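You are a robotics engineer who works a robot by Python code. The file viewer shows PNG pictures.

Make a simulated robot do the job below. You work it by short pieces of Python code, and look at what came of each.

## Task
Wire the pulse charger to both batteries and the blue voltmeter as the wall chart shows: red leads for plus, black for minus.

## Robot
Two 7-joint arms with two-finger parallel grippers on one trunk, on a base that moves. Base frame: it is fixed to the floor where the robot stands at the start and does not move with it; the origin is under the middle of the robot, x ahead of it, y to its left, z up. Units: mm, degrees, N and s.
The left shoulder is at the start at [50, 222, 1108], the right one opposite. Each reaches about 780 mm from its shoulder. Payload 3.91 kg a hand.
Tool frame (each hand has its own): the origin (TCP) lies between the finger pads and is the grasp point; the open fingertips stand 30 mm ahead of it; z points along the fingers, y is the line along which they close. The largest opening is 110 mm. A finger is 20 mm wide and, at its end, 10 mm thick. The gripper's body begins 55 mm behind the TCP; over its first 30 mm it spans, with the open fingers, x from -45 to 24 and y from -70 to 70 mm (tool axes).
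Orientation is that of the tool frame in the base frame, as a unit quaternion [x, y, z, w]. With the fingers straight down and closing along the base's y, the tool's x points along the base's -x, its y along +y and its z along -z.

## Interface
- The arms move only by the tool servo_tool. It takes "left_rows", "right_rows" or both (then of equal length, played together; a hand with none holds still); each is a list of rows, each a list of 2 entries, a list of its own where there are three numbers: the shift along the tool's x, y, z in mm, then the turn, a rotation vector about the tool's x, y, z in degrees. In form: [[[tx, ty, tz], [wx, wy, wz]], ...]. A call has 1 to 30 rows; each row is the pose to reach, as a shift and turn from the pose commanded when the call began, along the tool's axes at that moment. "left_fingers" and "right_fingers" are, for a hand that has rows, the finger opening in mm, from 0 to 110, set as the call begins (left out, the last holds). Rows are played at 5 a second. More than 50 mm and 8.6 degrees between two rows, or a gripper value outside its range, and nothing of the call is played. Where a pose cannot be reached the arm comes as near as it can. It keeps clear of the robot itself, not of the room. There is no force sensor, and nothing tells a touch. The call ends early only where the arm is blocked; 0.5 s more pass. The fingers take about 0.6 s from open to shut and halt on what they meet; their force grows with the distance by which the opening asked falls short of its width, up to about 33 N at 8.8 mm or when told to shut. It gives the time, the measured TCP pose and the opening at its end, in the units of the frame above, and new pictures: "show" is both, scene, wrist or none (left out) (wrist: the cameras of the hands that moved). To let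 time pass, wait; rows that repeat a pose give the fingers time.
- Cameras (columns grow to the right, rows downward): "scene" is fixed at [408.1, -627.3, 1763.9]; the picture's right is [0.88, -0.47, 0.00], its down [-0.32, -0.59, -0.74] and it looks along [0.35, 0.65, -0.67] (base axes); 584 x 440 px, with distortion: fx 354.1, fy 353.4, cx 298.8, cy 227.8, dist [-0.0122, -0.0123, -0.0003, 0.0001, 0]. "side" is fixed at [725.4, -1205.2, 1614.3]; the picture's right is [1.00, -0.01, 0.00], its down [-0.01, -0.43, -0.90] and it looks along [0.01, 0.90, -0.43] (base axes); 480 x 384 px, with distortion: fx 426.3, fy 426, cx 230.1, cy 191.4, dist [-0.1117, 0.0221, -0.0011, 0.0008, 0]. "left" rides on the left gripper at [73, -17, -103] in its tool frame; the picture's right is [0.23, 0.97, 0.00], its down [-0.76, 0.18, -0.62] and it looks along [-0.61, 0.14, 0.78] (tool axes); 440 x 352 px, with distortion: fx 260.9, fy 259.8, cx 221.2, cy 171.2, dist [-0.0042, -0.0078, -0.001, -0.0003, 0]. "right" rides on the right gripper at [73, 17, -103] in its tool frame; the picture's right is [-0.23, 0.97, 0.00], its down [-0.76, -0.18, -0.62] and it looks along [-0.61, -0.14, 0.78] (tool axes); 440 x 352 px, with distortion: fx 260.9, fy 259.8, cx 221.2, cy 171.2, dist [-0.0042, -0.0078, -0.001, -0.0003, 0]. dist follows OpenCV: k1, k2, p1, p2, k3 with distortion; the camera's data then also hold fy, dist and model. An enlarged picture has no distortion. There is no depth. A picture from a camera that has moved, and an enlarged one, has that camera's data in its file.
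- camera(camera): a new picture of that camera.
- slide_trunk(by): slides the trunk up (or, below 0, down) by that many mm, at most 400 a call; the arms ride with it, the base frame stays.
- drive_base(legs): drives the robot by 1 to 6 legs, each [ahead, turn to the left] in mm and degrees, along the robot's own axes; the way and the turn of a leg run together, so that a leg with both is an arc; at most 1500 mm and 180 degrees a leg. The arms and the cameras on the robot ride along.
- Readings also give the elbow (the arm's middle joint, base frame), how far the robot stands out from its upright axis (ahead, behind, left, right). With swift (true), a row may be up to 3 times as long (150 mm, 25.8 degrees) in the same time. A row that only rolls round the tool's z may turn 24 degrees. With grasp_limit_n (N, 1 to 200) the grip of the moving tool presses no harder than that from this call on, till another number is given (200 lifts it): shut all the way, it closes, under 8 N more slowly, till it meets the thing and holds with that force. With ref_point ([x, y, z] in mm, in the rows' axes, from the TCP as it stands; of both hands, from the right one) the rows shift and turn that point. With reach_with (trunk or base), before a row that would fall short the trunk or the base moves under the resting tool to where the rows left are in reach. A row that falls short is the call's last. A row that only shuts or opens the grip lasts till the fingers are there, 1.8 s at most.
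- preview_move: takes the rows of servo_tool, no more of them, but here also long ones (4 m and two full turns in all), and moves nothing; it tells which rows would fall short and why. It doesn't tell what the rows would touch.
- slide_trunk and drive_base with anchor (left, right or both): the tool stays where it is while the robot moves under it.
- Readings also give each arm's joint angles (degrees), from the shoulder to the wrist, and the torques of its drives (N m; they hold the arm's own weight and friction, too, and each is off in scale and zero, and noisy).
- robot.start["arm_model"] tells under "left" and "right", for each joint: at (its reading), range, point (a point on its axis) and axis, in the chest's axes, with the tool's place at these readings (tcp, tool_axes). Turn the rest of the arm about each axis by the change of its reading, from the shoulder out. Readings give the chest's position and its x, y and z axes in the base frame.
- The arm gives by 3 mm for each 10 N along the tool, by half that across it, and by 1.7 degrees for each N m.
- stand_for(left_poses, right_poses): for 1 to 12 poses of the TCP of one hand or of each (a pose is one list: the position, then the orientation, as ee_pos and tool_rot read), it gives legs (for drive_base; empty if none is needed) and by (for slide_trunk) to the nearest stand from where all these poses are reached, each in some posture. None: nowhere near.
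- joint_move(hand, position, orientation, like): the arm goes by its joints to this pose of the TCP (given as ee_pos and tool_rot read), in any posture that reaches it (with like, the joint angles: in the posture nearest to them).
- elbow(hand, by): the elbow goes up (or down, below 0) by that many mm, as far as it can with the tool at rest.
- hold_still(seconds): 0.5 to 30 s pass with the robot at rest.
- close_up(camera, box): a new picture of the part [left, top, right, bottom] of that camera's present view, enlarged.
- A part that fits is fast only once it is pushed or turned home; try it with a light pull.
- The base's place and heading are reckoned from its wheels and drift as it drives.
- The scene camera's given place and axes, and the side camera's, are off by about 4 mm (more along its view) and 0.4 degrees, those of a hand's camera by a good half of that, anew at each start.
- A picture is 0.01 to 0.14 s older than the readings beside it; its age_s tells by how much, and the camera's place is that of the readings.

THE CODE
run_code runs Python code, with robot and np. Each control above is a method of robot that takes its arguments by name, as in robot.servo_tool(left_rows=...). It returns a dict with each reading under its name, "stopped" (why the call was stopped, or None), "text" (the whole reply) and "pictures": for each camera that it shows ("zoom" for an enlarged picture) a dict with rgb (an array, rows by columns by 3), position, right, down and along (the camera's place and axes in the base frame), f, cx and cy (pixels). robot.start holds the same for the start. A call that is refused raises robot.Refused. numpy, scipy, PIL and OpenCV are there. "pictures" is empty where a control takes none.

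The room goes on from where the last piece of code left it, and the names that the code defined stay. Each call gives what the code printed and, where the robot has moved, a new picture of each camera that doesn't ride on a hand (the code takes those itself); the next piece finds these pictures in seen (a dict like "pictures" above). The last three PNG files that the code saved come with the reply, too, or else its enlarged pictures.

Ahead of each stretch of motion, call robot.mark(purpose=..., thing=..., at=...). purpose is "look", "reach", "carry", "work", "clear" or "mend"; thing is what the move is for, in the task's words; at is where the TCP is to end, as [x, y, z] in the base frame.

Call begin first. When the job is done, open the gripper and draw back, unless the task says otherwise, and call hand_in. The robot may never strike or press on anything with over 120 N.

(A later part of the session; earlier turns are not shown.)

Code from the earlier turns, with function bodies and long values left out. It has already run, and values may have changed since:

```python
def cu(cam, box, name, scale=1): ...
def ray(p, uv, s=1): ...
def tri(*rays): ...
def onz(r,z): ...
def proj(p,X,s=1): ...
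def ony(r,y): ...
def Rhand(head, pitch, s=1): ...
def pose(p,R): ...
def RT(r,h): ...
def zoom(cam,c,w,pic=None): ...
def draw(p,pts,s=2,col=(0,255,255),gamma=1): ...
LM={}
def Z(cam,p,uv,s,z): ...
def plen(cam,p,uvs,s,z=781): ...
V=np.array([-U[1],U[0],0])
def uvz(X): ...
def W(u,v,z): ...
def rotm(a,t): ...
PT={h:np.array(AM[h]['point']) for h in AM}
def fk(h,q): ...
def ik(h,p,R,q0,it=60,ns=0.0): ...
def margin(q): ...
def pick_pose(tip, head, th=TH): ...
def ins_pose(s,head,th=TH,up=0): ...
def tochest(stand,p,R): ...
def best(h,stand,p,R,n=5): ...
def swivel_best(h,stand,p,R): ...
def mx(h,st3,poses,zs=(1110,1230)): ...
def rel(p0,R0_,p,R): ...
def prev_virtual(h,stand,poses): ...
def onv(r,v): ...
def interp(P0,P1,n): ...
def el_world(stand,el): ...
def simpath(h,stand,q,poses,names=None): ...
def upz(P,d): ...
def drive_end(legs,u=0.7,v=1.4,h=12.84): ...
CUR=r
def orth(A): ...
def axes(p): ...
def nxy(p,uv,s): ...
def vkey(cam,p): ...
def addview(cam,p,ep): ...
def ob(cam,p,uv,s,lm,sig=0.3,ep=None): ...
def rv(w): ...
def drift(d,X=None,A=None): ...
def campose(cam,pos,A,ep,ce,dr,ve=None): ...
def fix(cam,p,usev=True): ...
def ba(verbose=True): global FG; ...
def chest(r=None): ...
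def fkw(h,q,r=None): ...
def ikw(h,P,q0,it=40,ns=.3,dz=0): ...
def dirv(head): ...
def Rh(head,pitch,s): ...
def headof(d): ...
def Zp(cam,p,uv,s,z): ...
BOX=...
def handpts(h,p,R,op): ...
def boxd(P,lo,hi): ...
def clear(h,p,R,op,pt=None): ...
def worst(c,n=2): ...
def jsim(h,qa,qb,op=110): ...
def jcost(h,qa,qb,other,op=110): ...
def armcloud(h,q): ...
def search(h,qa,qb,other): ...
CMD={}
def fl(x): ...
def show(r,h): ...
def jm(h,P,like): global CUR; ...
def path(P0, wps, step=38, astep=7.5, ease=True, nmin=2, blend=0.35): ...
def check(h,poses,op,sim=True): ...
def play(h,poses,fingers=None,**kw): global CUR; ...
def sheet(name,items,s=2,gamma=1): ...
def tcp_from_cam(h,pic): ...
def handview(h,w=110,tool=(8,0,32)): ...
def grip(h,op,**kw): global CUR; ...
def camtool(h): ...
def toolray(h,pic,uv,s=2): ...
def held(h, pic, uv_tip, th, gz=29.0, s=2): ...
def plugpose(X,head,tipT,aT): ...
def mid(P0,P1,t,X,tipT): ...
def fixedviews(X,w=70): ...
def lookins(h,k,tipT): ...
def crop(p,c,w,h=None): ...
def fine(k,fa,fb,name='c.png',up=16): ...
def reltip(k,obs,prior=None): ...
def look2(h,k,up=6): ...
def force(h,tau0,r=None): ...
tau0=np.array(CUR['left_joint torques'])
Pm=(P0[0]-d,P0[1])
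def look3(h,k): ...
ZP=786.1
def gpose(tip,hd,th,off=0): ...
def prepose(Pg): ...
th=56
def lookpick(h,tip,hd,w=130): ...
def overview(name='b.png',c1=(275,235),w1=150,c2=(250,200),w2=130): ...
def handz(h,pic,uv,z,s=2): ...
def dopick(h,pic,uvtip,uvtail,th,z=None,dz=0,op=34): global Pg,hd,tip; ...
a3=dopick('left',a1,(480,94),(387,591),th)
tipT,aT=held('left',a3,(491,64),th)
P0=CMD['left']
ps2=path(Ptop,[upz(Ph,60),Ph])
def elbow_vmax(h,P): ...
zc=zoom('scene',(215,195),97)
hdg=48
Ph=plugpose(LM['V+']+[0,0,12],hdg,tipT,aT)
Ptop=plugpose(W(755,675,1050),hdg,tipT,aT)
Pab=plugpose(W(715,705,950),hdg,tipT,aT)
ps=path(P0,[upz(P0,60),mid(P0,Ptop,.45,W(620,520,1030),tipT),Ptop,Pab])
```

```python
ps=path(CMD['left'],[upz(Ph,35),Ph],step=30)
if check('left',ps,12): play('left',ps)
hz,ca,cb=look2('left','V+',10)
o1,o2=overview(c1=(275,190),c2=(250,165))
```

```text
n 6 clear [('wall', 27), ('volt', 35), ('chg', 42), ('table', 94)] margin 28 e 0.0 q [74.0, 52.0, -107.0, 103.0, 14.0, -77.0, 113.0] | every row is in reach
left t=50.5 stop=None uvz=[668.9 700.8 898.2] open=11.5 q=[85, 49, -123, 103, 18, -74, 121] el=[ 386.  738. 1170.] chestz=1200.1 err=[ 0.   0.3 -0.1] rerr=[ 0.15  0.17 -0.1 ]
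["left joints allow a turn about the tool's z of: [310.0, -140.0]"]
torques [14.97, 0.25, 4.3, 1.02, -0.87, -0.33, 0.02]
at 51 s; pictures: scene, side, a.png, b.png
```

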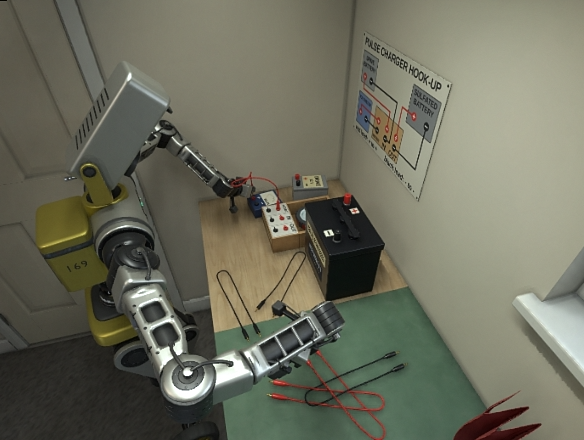

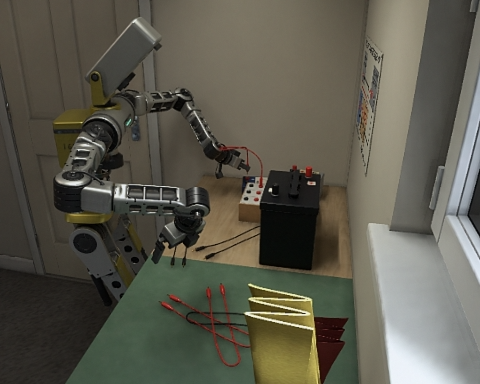

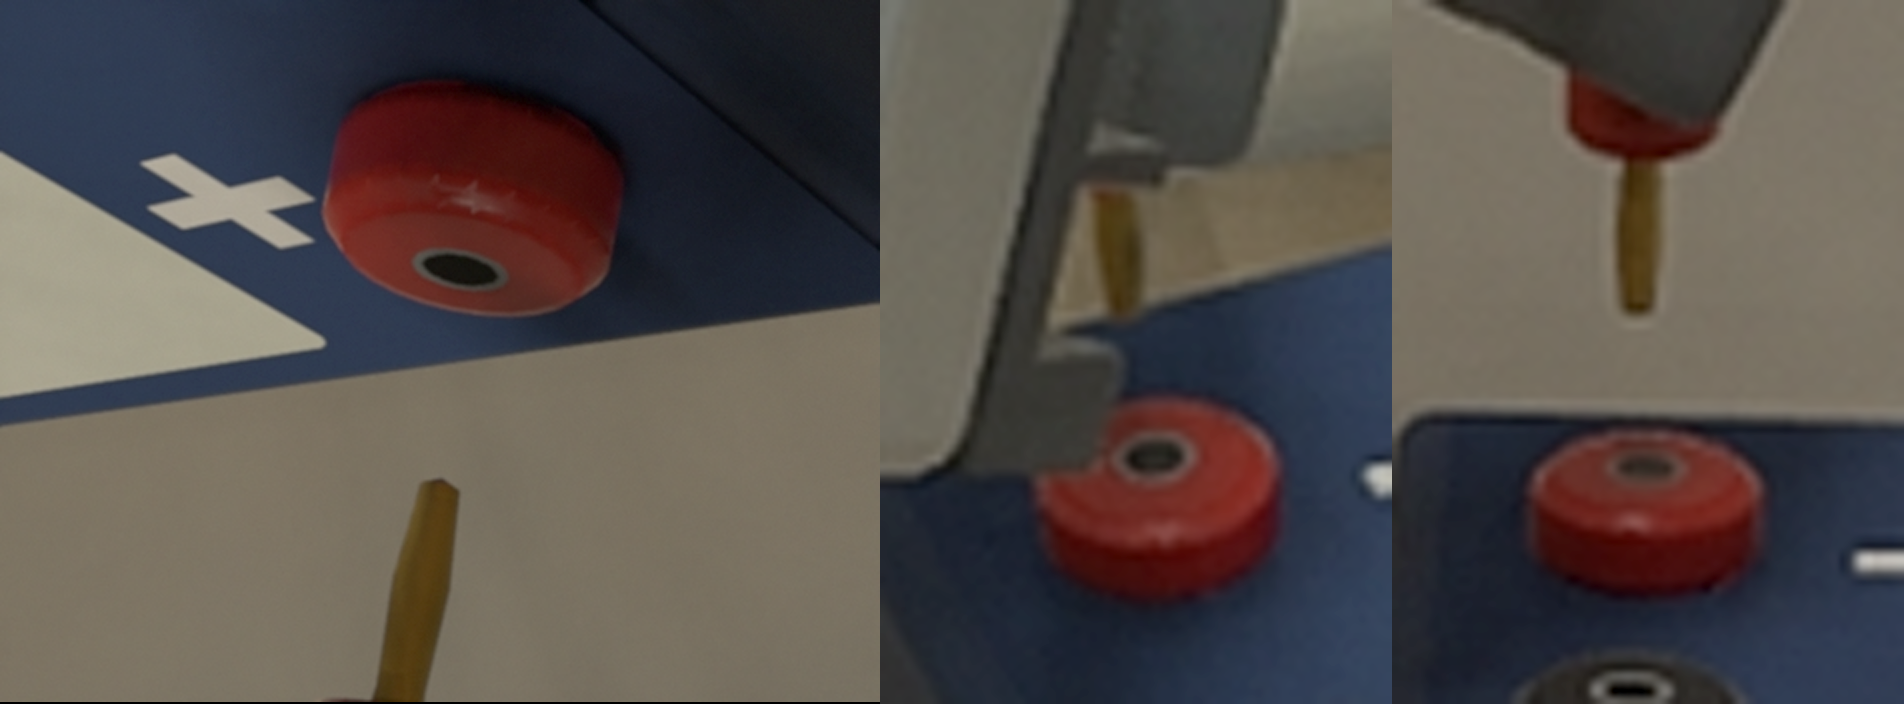

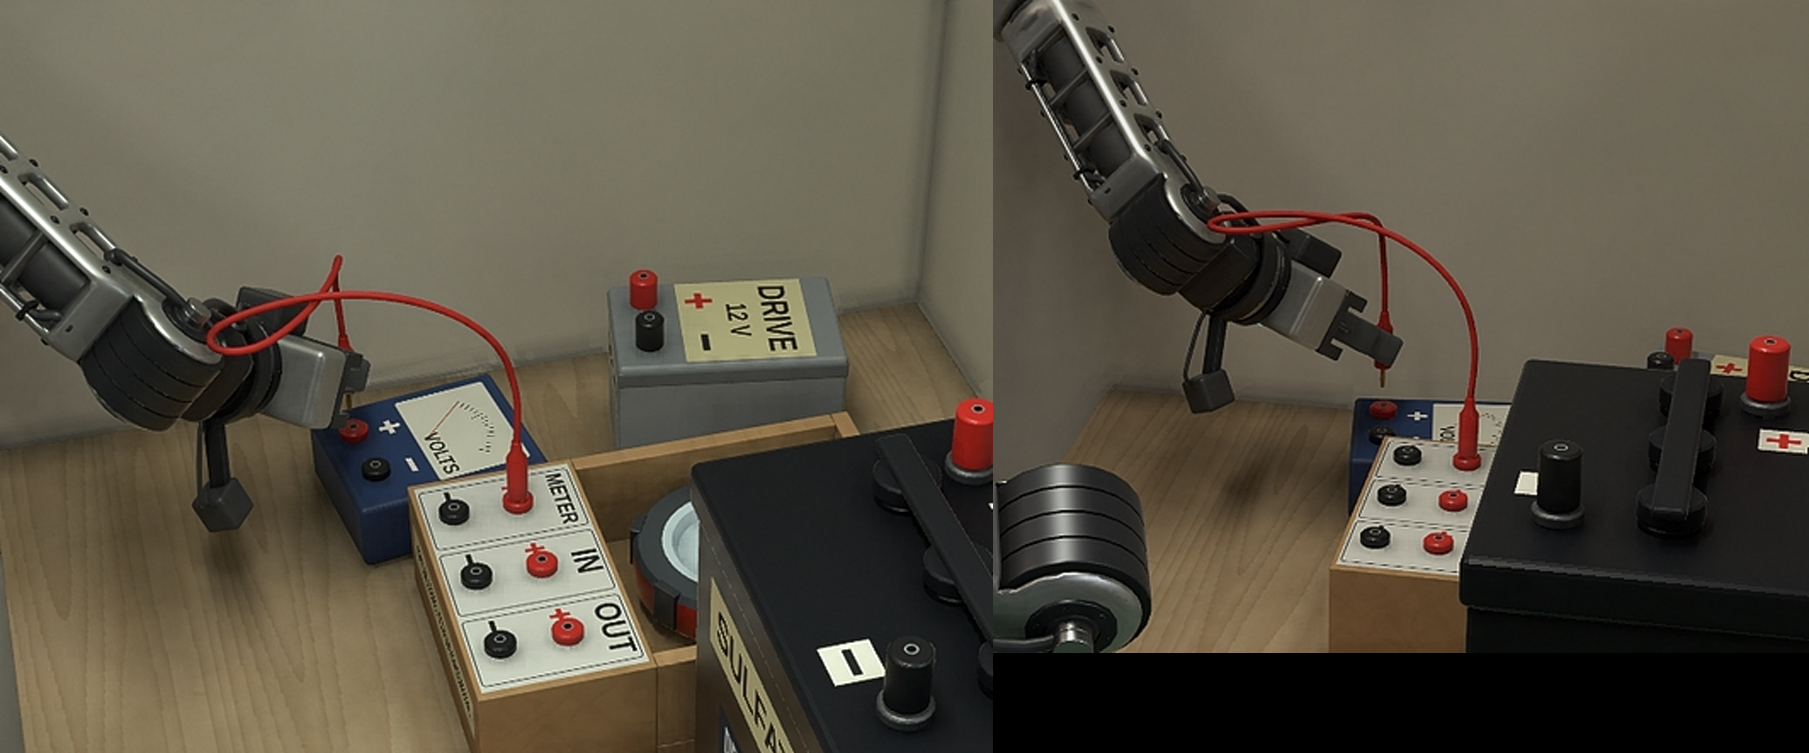

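```python
def rt3(h,k,hand,scene=None,side=None):
    obs=[(h,hz,2,*hand)]
    if scene: obs.append(('scene',ca,8,(scene[0][0]-880,scene[0][1]),(scene[1][0]-880,scene[1][1])))
    if side: obs.append(('side',cb,8,(side[0][0]-1392,side[0][1]),(side[1][0]-1392,side[1][1])))
    T=CMD[h][0]+CMD[h][1]@tipT; print('by kinematics',uvz(T-LM[k]),'tipT now',held(h,hz,hand[0],th)[0])
    ob(h,hz,hand[1],2,k,.2)
    return reltip(k,obs,T)
d=rt3('left','V+',((439,484),(461,269)),((1126,315),(1154,456)),((1637,308),(1645,467)))
def press(h,k,d,thing,depth=27.5,back=1.5):
    global Pm,tau0
    tau0=np.array(CUR[h+'_joint torques']); P0=CMD[h]; Pm=(P0[0]-d,P0[1]); hv=P0[1][:,2]*[1,1,0]; hv/=np.linalg.norm(hv)
    robot.mark(purpose='work',thing=thing,at=fl(Pm[0]-[0,0,15]))
    zs=[z for z in (d[2]*.6,3) if z<d[2]-1.5 and z>=3]+[0,-3,-7,-11,-15,-19,-23,-depth+1.5,-depth]
    ok=play(h,[(Pm[0]+[0,0,z]-hv*back*min(max((-z-11)/14,0),1),Pm[1]) for z in zs]); print('F',force(h,tau0)); return ok
```

```text
by kinematics [ 0.  0. 12.] tipT now [25.73 -0.03 46.35]
tip-socket uvz [-1.02  0.52 13.79] res [0.06, 0.12, 0.07]
at 51 s; pictures: none, as the robot has not moved
```

```python
press('left','V+',d,'red plug into voltmeter plus')
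hz=look3('left','V+')
```

```text
left t=53.6 stop=None uvz=[669.  698.3 868.8] open=11.5 q=[79, 46, -122, 98, 13, -74, 125] el=[ 393.  730. 1147.] chestz=1198.9 err=[ 0.1 -0.5 11.8] rerr=[ 1.11 -1.29  0.23]
["left joints allow a turn about the tool's z of: [310.0, -140.0]"]
F [-6.03  0.97 27.08]
at 54 s; pictures: scene, side, a.png
```

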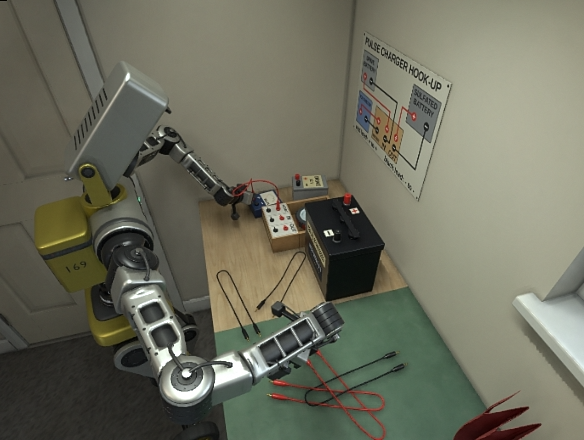

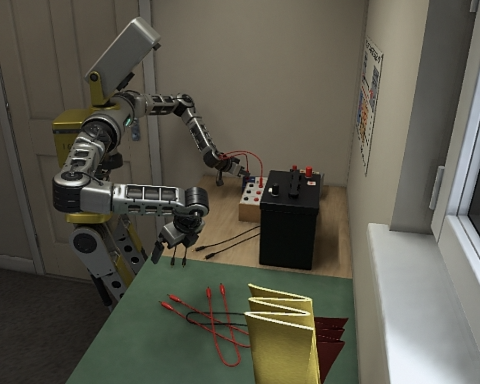

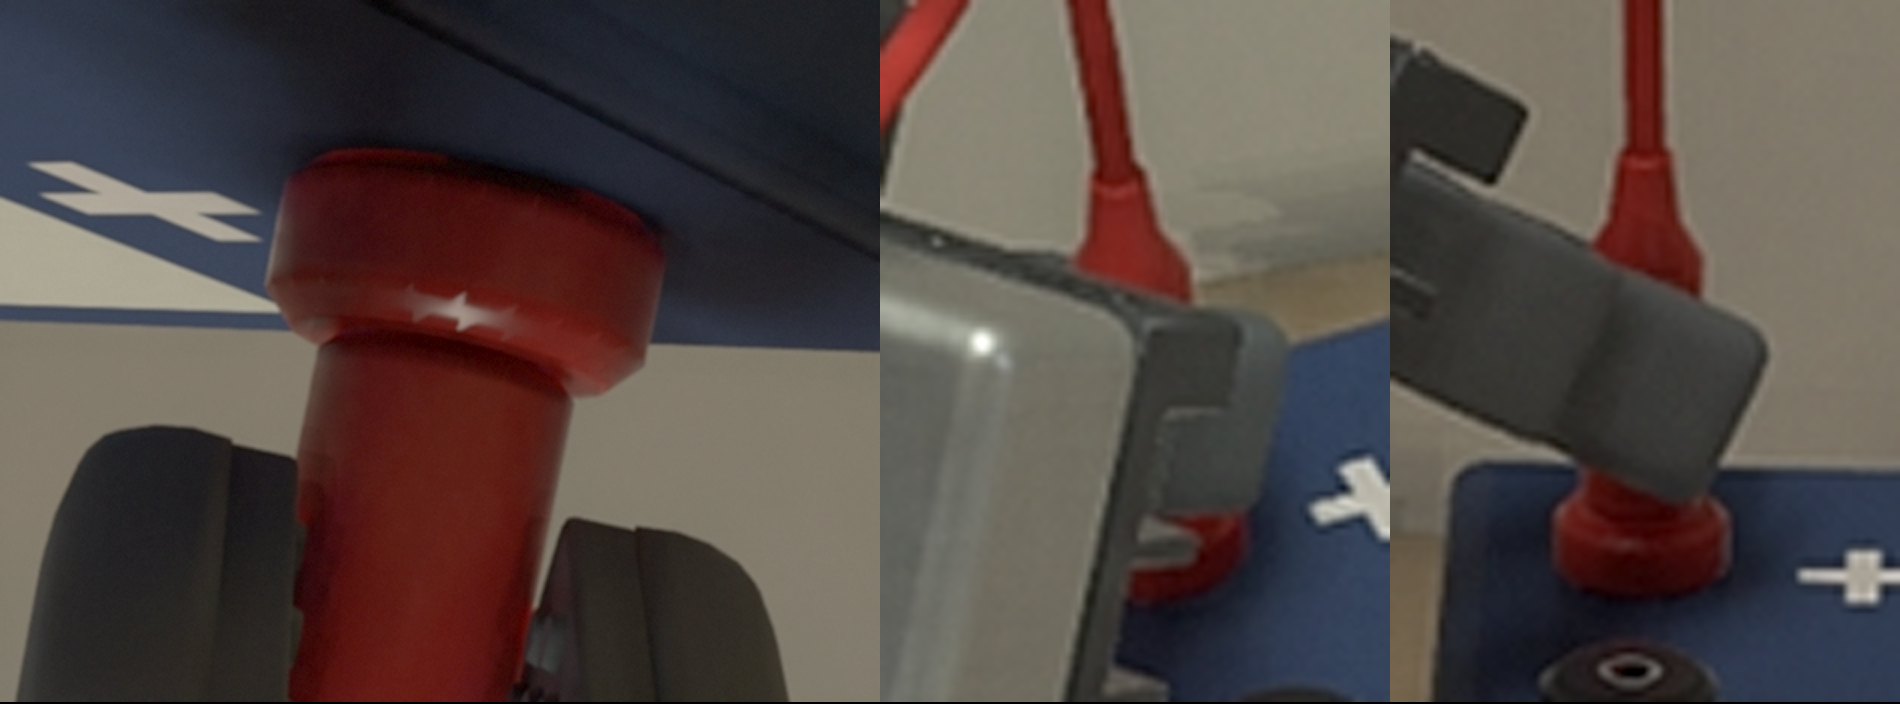

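```python
def pull(h,k,z=-13.2):
    P0=CMD[h]; hv=(P0[0]-Pm[0])*[1,1,0]
    play(h,[(Pm[0]+[0,0,zz]+hv*b,Pm[1]) for zz,b in ((-22,.6),(-16.5,.2),(z,0))]); print('F',force(h,tau0))
    return look3(h,k)
hz=pull('left','V+',-14)
o1,o2=overview(c1=(255,200),w1=110,c2=(240,170),w2=95)
```

```text
left t=54.4 stop=None uvz=[669.  699.9 868.6] open=11.5 q=[81, 46, -123, 98, 14, -73, 124] el=[ 392.  728. 1154.] chestz=1201.3 err=[-0.9 -0.1 -1.9] rerr=[ 0.36 -0.3  -0.01]
["left joints allow a turn about the tool's z of: [310.0, -140.0]"]
F [ 2.84  2.09 -2.25]
at 54 s; pictures: scene, side, a.png, b.png
```

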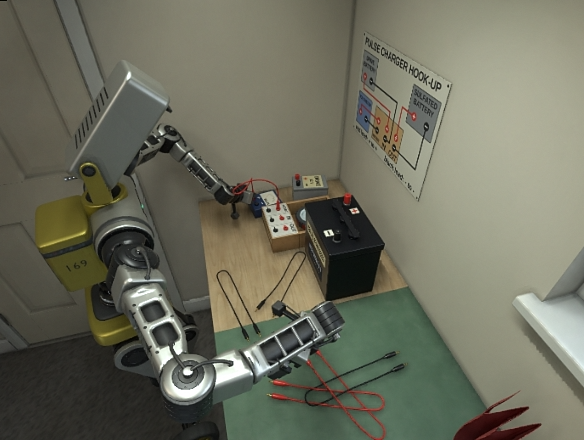

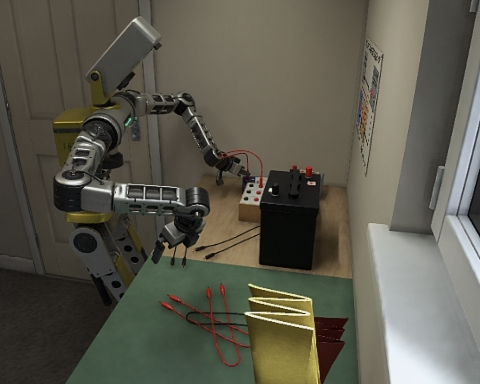

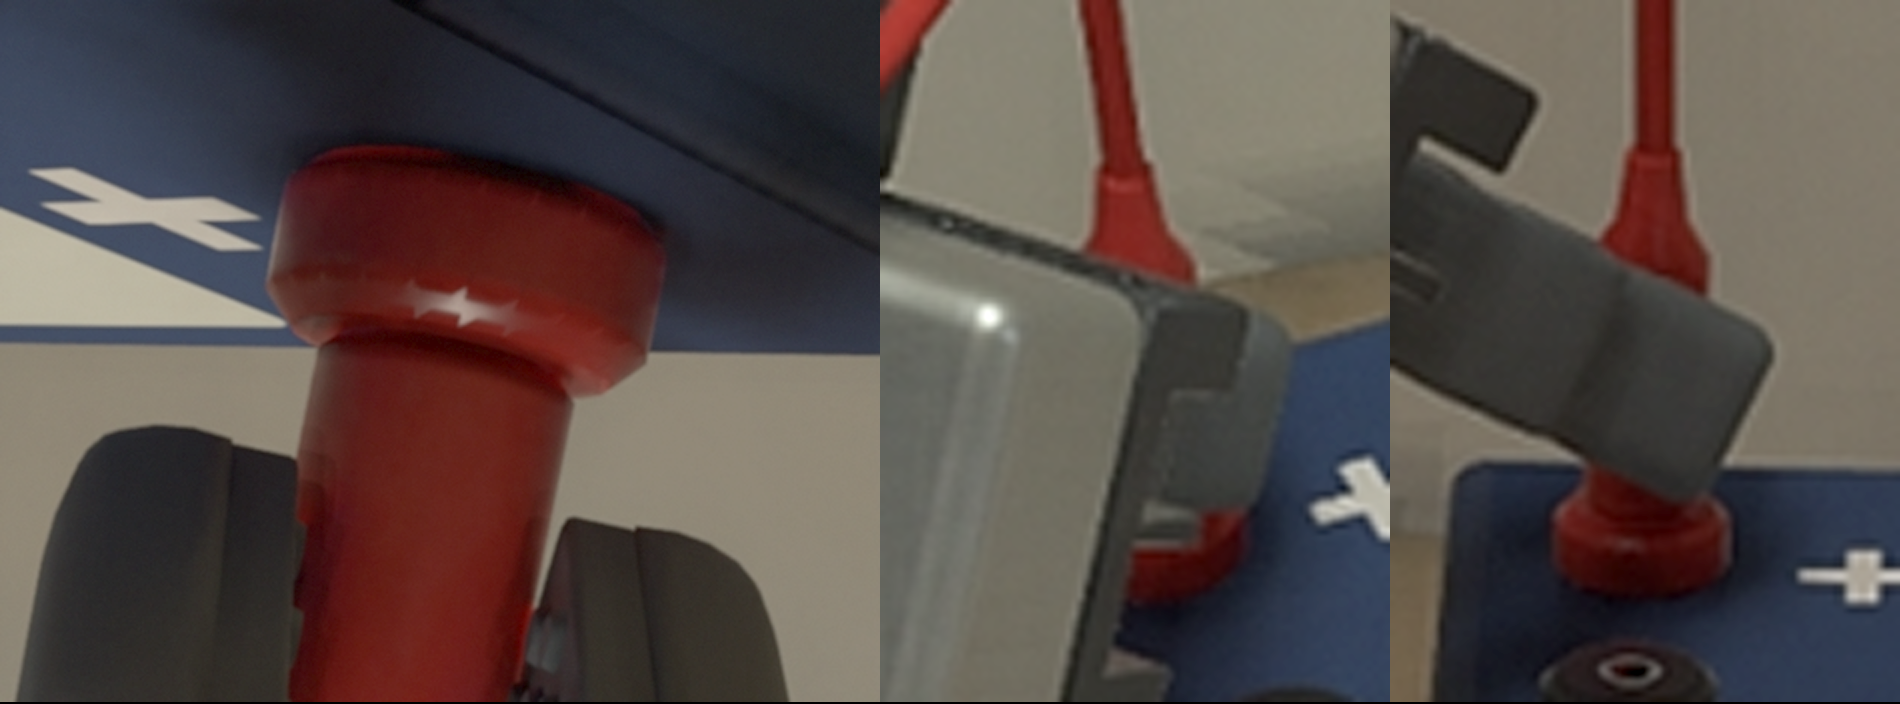

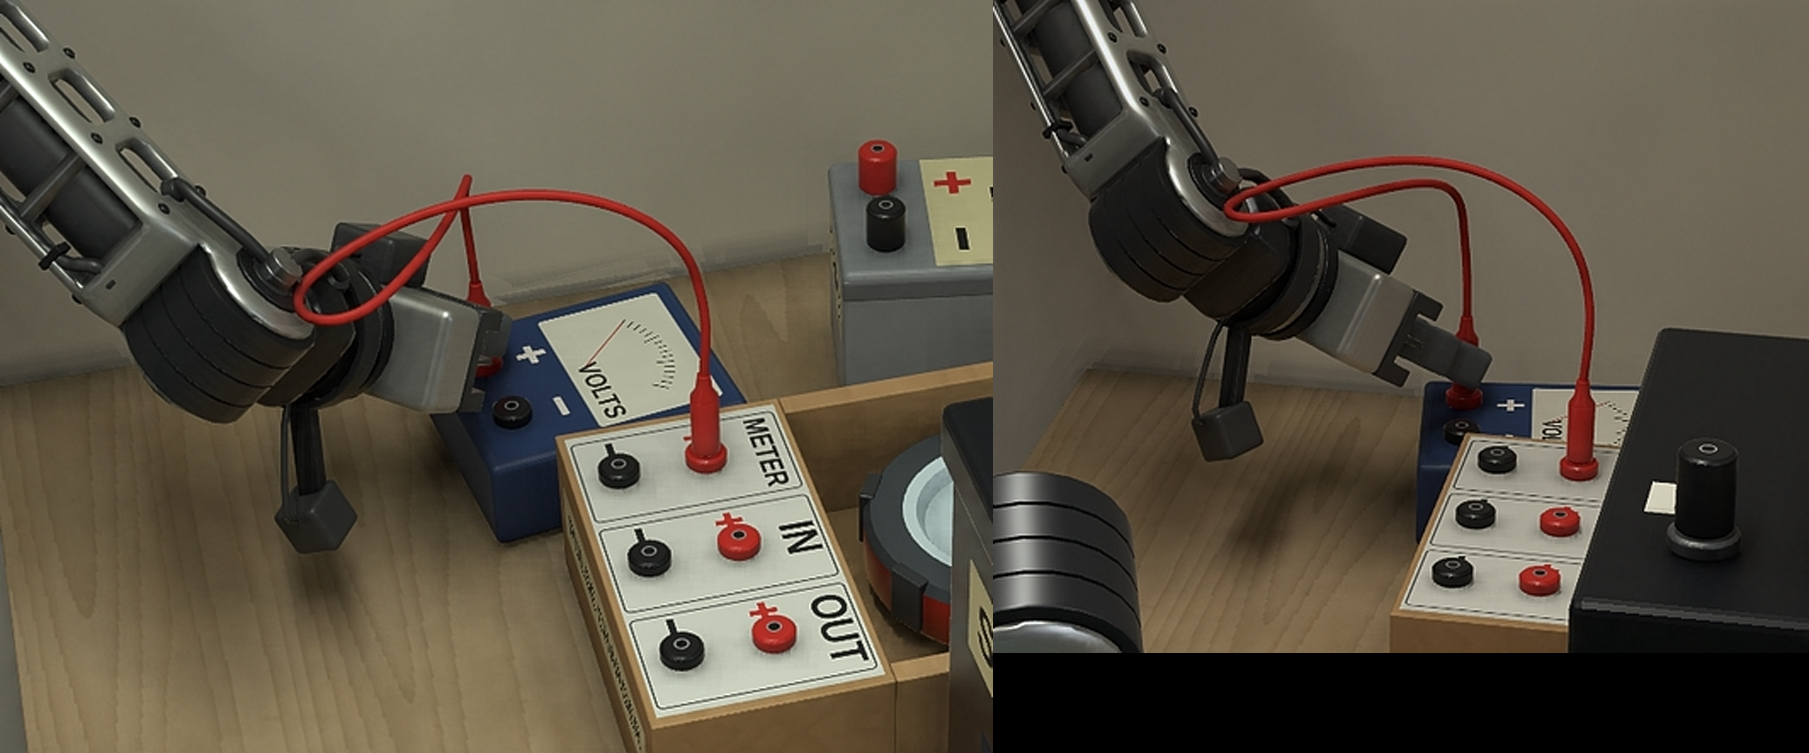

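```python
def t3(a,b,pa=None,pb=None,s=1.7,off=993):
    X,e=tri(ray(fix('scene',pa or o1),a,s),ray(fix('side',pb or o2),(b[0]-off,b[1]),s)); return uvz(X).round(),e
print('loop',t3((298,302),(1226,210)),'V top',t3((467,177),(1440,183)),'M top',t3((560,194),(1420,160)))
k1=zoom('scene',(262,305),97); k2=zoom('side',(205,255),80)
sheet('a.png',[('scene',k1,[]),('side',k2,[])],s=1.7)
```

```text
loop (array([595., 572., 988.]), [1.6, 1.6]) V top (array([680., 666., 974.]), [1.0, 1.0]) M top (array([ 698.,  539., 1038.]), [7.4, 7.4])
at 54 s; pictures: a.png
```

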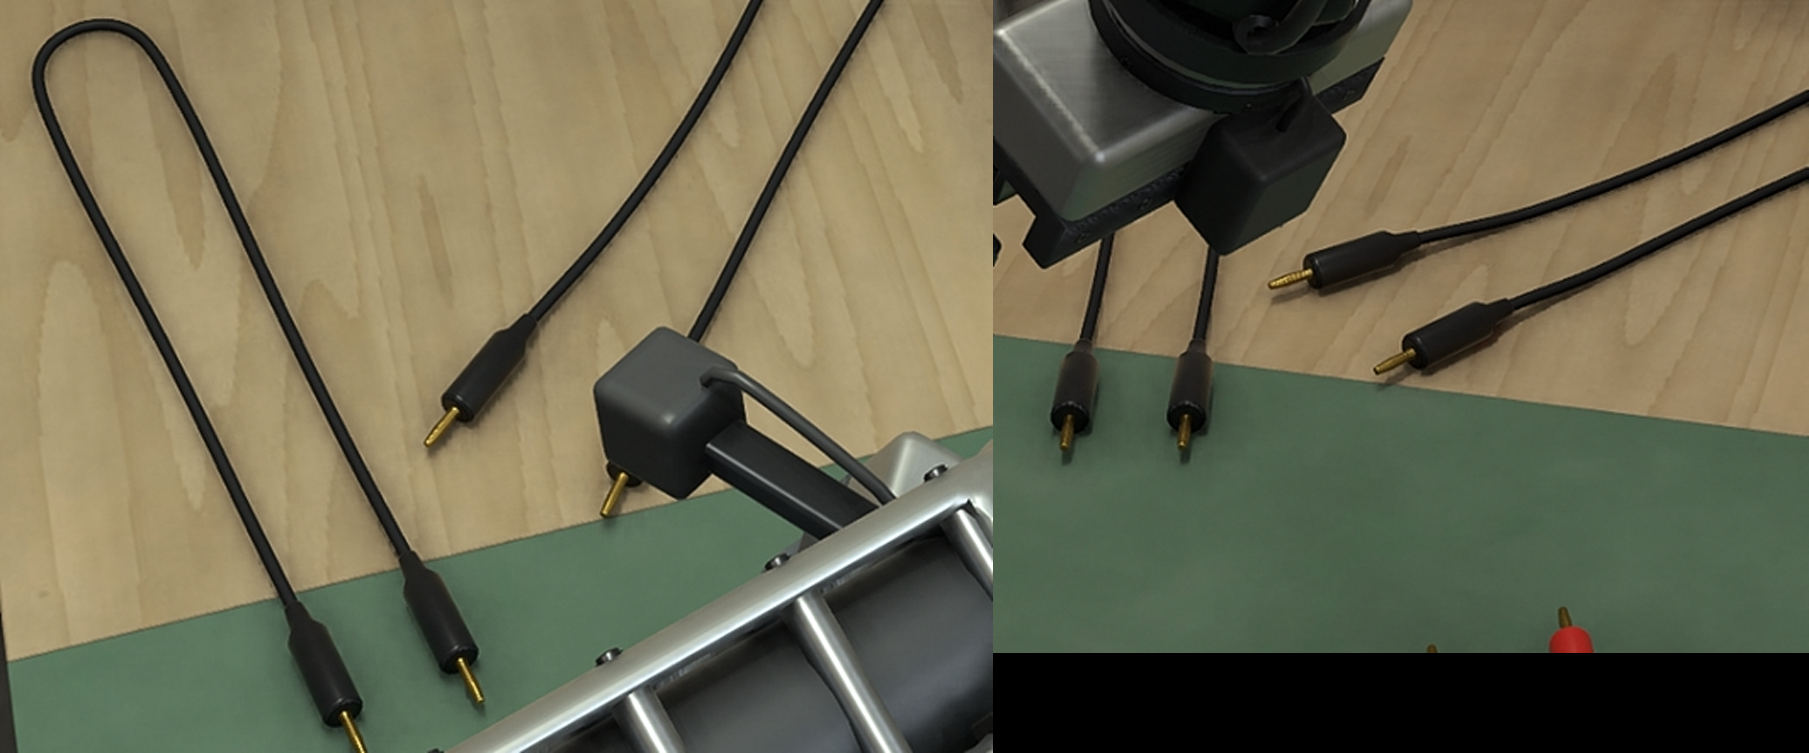

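```python
tip=Zp('scene',k1,(427,444),1.7,ZP); tail=Zp('scene',k1,(531,318),1.7,ZP); hd=headof(tip-tail); print(uvz(tip),hd,np.linalg.norm(tip-tail))
th=56; Pg=gpose(tip,hd,th); Ppre=prepose(Pg); FT30=np.array([0,0,30.])
P0=(Pm[0]+[0,0,-15.3],Pm[1]); Pout=(P0[0]-dirv(48)*50+[0,0,18],P0[1])
ps=path(P0,[Pout,mid(Pout,Ppre,.08,W(585,600,880),FT30),mid(Pout,Ppre,.35,W(560,430,880),FT30),upz(Ppre,25),Ppre]); ok=check('left',ps,34)
```

```text
[590.87 173.58 786.1 ] -136.6075113977689 57.74496927283886
n 18 clear [('volt', 13), ('chg', 34), ('wall', 37), ('table', 51)] margin 9 e 0.0 q [63.0, -9.0, -83.0, 50.0, 97.0, -83.0, 85.0] | every row is in reach
at 54 s; pictures: scene, side
```

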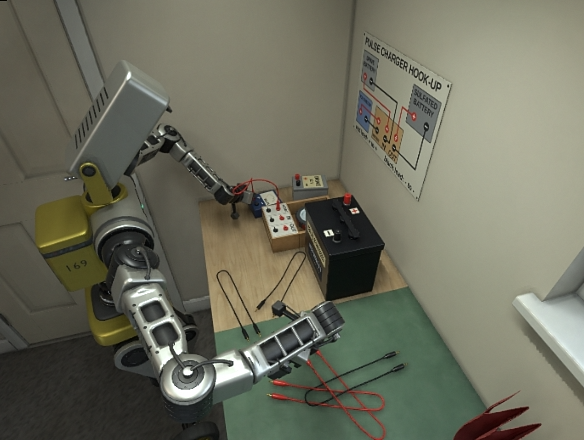

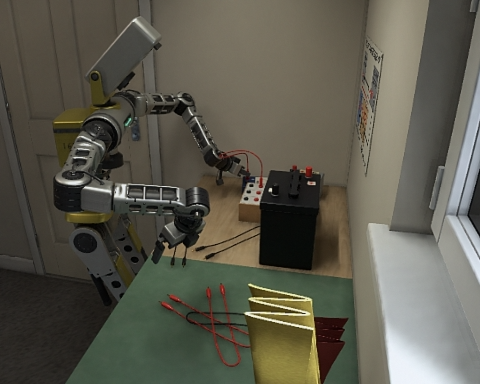

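```python
check('left',ps+[Pg],34)
robot.mark(purpose='clear',thing='red plug in voltmeter plus',at=fl(ps[5][0]))
play('left',[P0,P0],34)
play('left',ps[:6])
o1,o2=overview(c1=(255,215),w1=150,c2=(230,180),w2=130)
```

```text
n 19 clear [('table', 0), ('volt', 13), ('chg', 34), ('wall', 37)] margin 9 e 0.0 q [58.0, -13.0, -85.0, 42.0, 95.0, -79.0, 79.0] | every row is in reach
left t=54.9 stop=None uvz=[668.8 699.8 868.3] open=33.8 q=[80, 46, -123, 98, 14, -73, 124] el=[ 392.  728. 1154.] chestz=1201.6 err=[-1.1 -0.1 -0.9] rerr=[ 0.15 -0.24 -0.22]
["left joints allow a turn about the tool's z of: [310.0, -140.0]"]
left t=56.7 stop=None uvz=[563.  527.7 903.7] open=33.8 q=[79, 38, -114, 128, 33, -100, 132] el=[ 426.  699. 1144.] chestz=1199.1 err=[-0.8 -1.5  1.4] rerr=[ 0.26 -0.13  0.15]
["left joints allow a turn about the tool's z of: [330.0, -120.0]"]
at 57 s; pictures: scene, side, b.png
```

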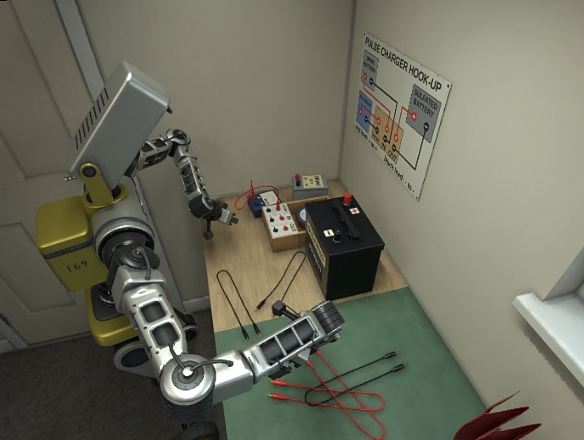

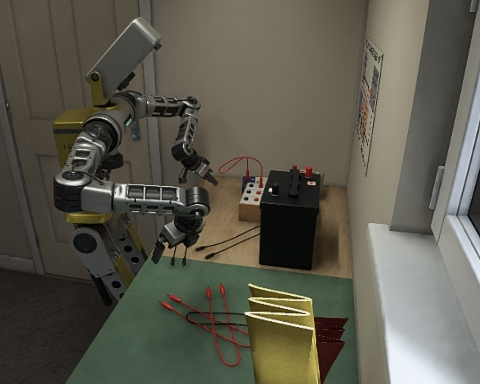

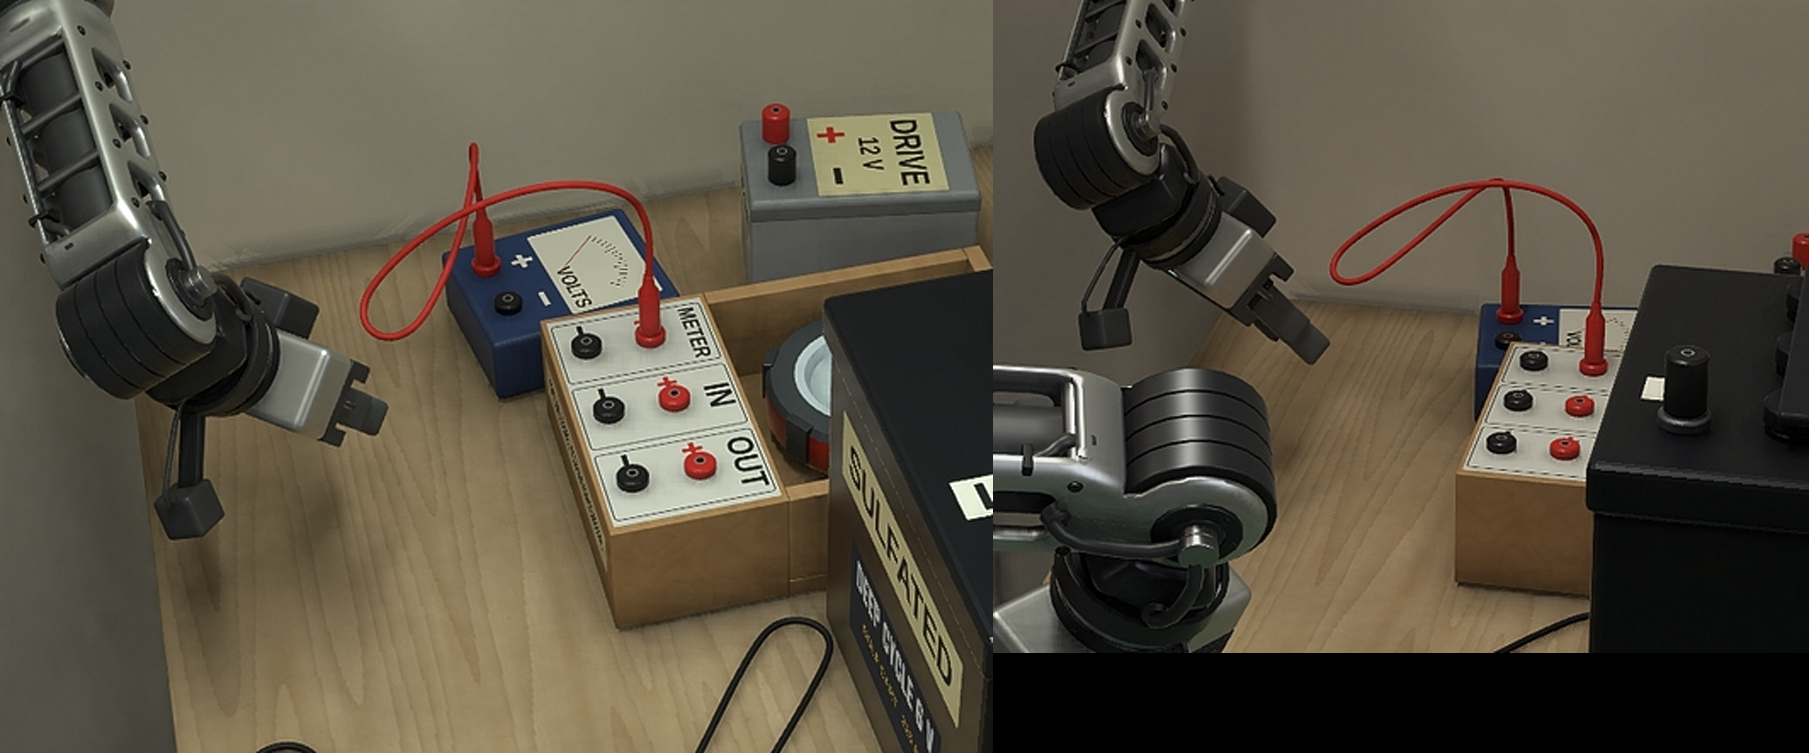

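```python
print('loop',t3((375,333),(1338,276)),'V top',t3((474,147),(1495,181)))
robot.mark(purpose='reach',thing='black lead',at=fl(Pg[0]))
play('left',ps[6:])
a1=lookpick('left',tip,hd)
```

```text
loop (array([599., 550., 928.]), [0.7, 0.7]) V top (array([680., 680., 953.]), [1.2, 1.2])
left t=59.5 stop=None uvz=[635.1 214.7 860.7] open=33.8 q=[61, -10, -79, 50, 92, -86, 85] el=[ 496.  475. 1065.] chestz=1199.5 err=[ 0.1 -0.6 -0.2] rerr=[ 0.03  0.12 -0.16]
["left joints allow a turn about the tool's z of: [250.0, -90.0]"]
at 60 s; pictures: scene, side, a.png
```

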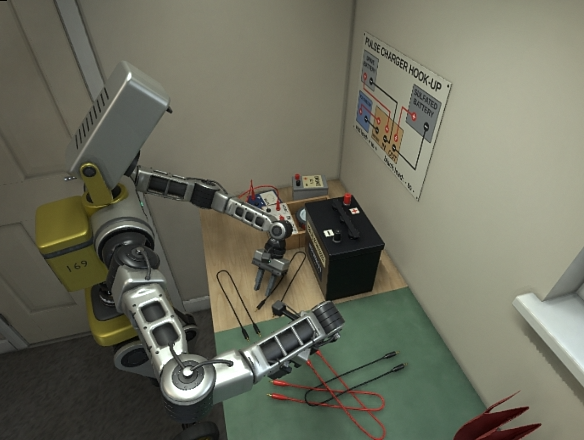

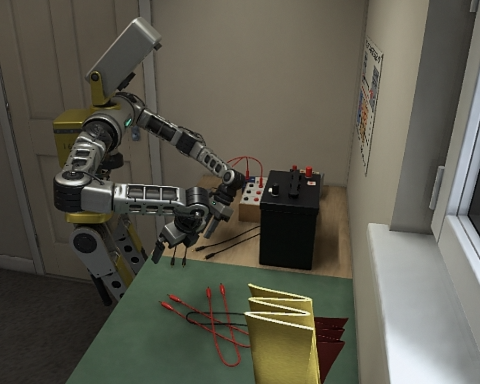

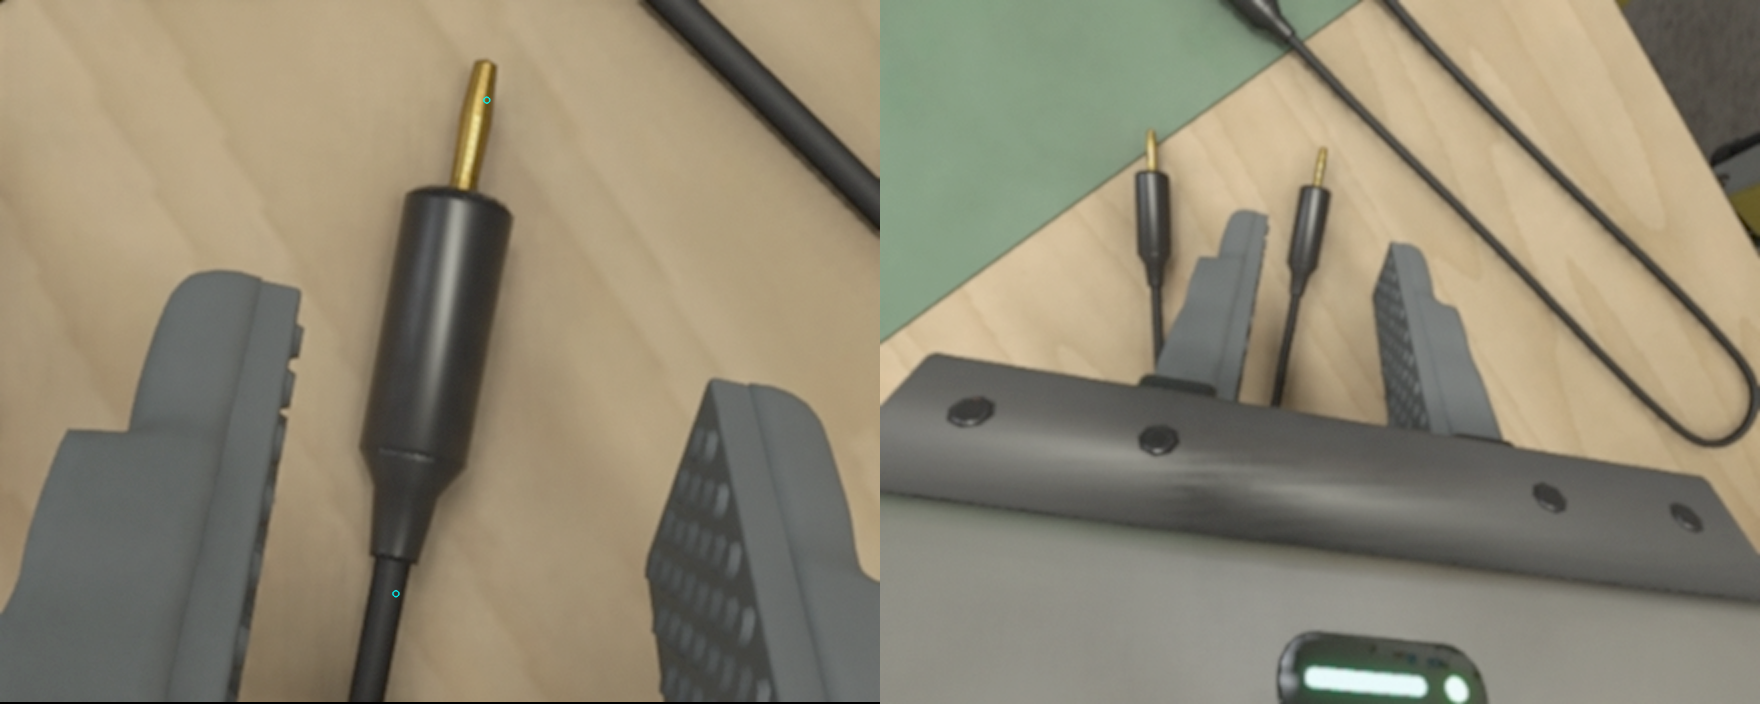

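```python
a3=dopick('left',a1,(486,62),(394,558),th)
```

```text
tip [591.1  171.05 786.1 ] hd -136.5 len 56.9
n 5 clear [('table', 0), ('bat', 61), ('S-', 108), ('chg', 123)] margin 9 e 0.0 q [57.0, -14.0, -83.0, 41.0, 93.0, -80.0, 79.0] | every row is in reach
left t=61.0 stop=None uvz=[625.3 202.4 810.1] open=33.8 q=[56, -14, -81, 41, 90, -81, 79] el=[ 485.  452. 1044.] chestz=1199.6 err=[ 0.3 -0.8  0.5] rerr=[ 0.08  0.02 -0.26]
["left joints allow a turn about the tool's z of: [250.0, -90.0]"]
left t=61.5 stop=None uvz=[625.4 202.8 810.1] open=11.4 q=[56, -14, -80, 41, 90, -81, 79] el=[ 488.  451. 1046.] chestz=1199.6 err=[ 0.4 -0.5  0.5] rerr=[-0.11  0.21 -0.11]
["left joints allow a turn about the tool's z of: [250.0, -90.0]"]
at 62 s; pictures: scene, side, a.png
```

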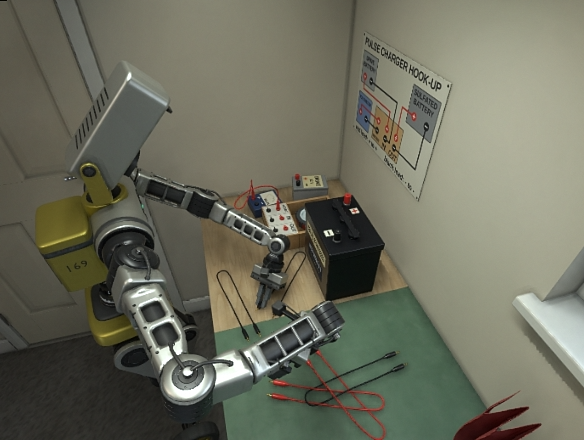

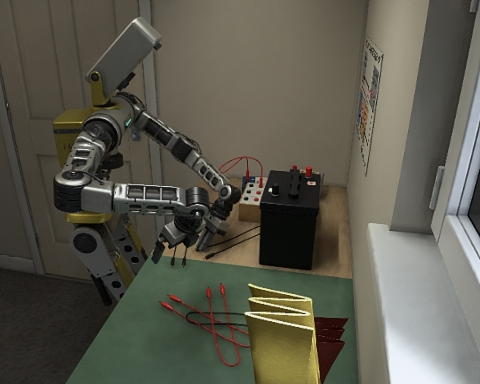

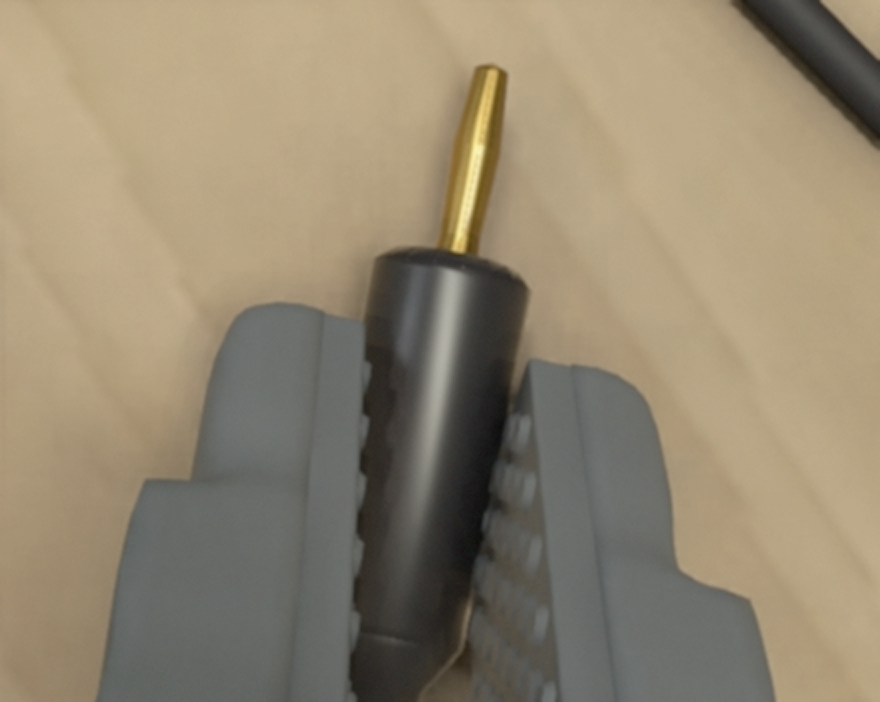

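```python
tipT,aT=held('left',a3,(490,68),th); print(tipT)
Ph=plugpose(LM['I-']+[0,0,12],35,tipT,aT); P0=CMD['left']
ps=path(P0,[upz(P0,55),mid(P0,Ph,.55,W(630,360,900),tipT),(Ph[0]-dirv(35)*25+[0,0,28],Ph[1]),Ph])
robot.mark(purpose='carry',thing='black lead to IN minus',at=fl(Ph[0]))
if check('left',ps,12):
    play('left',ps); hz,ca,cb=look2('left','I-',10); o1,o2=overview(c1=(270,250),w1=190,c2=(240,205),w2=160)
```

```text
[25.39 -0.24 46.13]
n 16 clear [('table', 19), ('chg', 33), ('bat', 69), ('S-', 111)] margin 11 e 0.0 q [82.0, 26.0, -113.0, 105.0, 22.0, -89.0, 118.0] | every row is in reach
left t=65.2 stop=None uvz=[705.7 506.2 927.5] open=11.4 q=[83, 25, -115, 105, 23, -89, 119] el=[ 475.  654. 1158.] chestz=1199.8 err=[-0.4  0.2 -0.7] rerr=[ 0.07 -0.03  0.33]
["left joints allow a turn about the tool's z of: [310.0, -130.0]"]
torques [16.65, -0.32, 4.66, 1.56, -0.8, -0.29, -0.05]
at 65 s; pictures: scene, side, a.png, b.png
```

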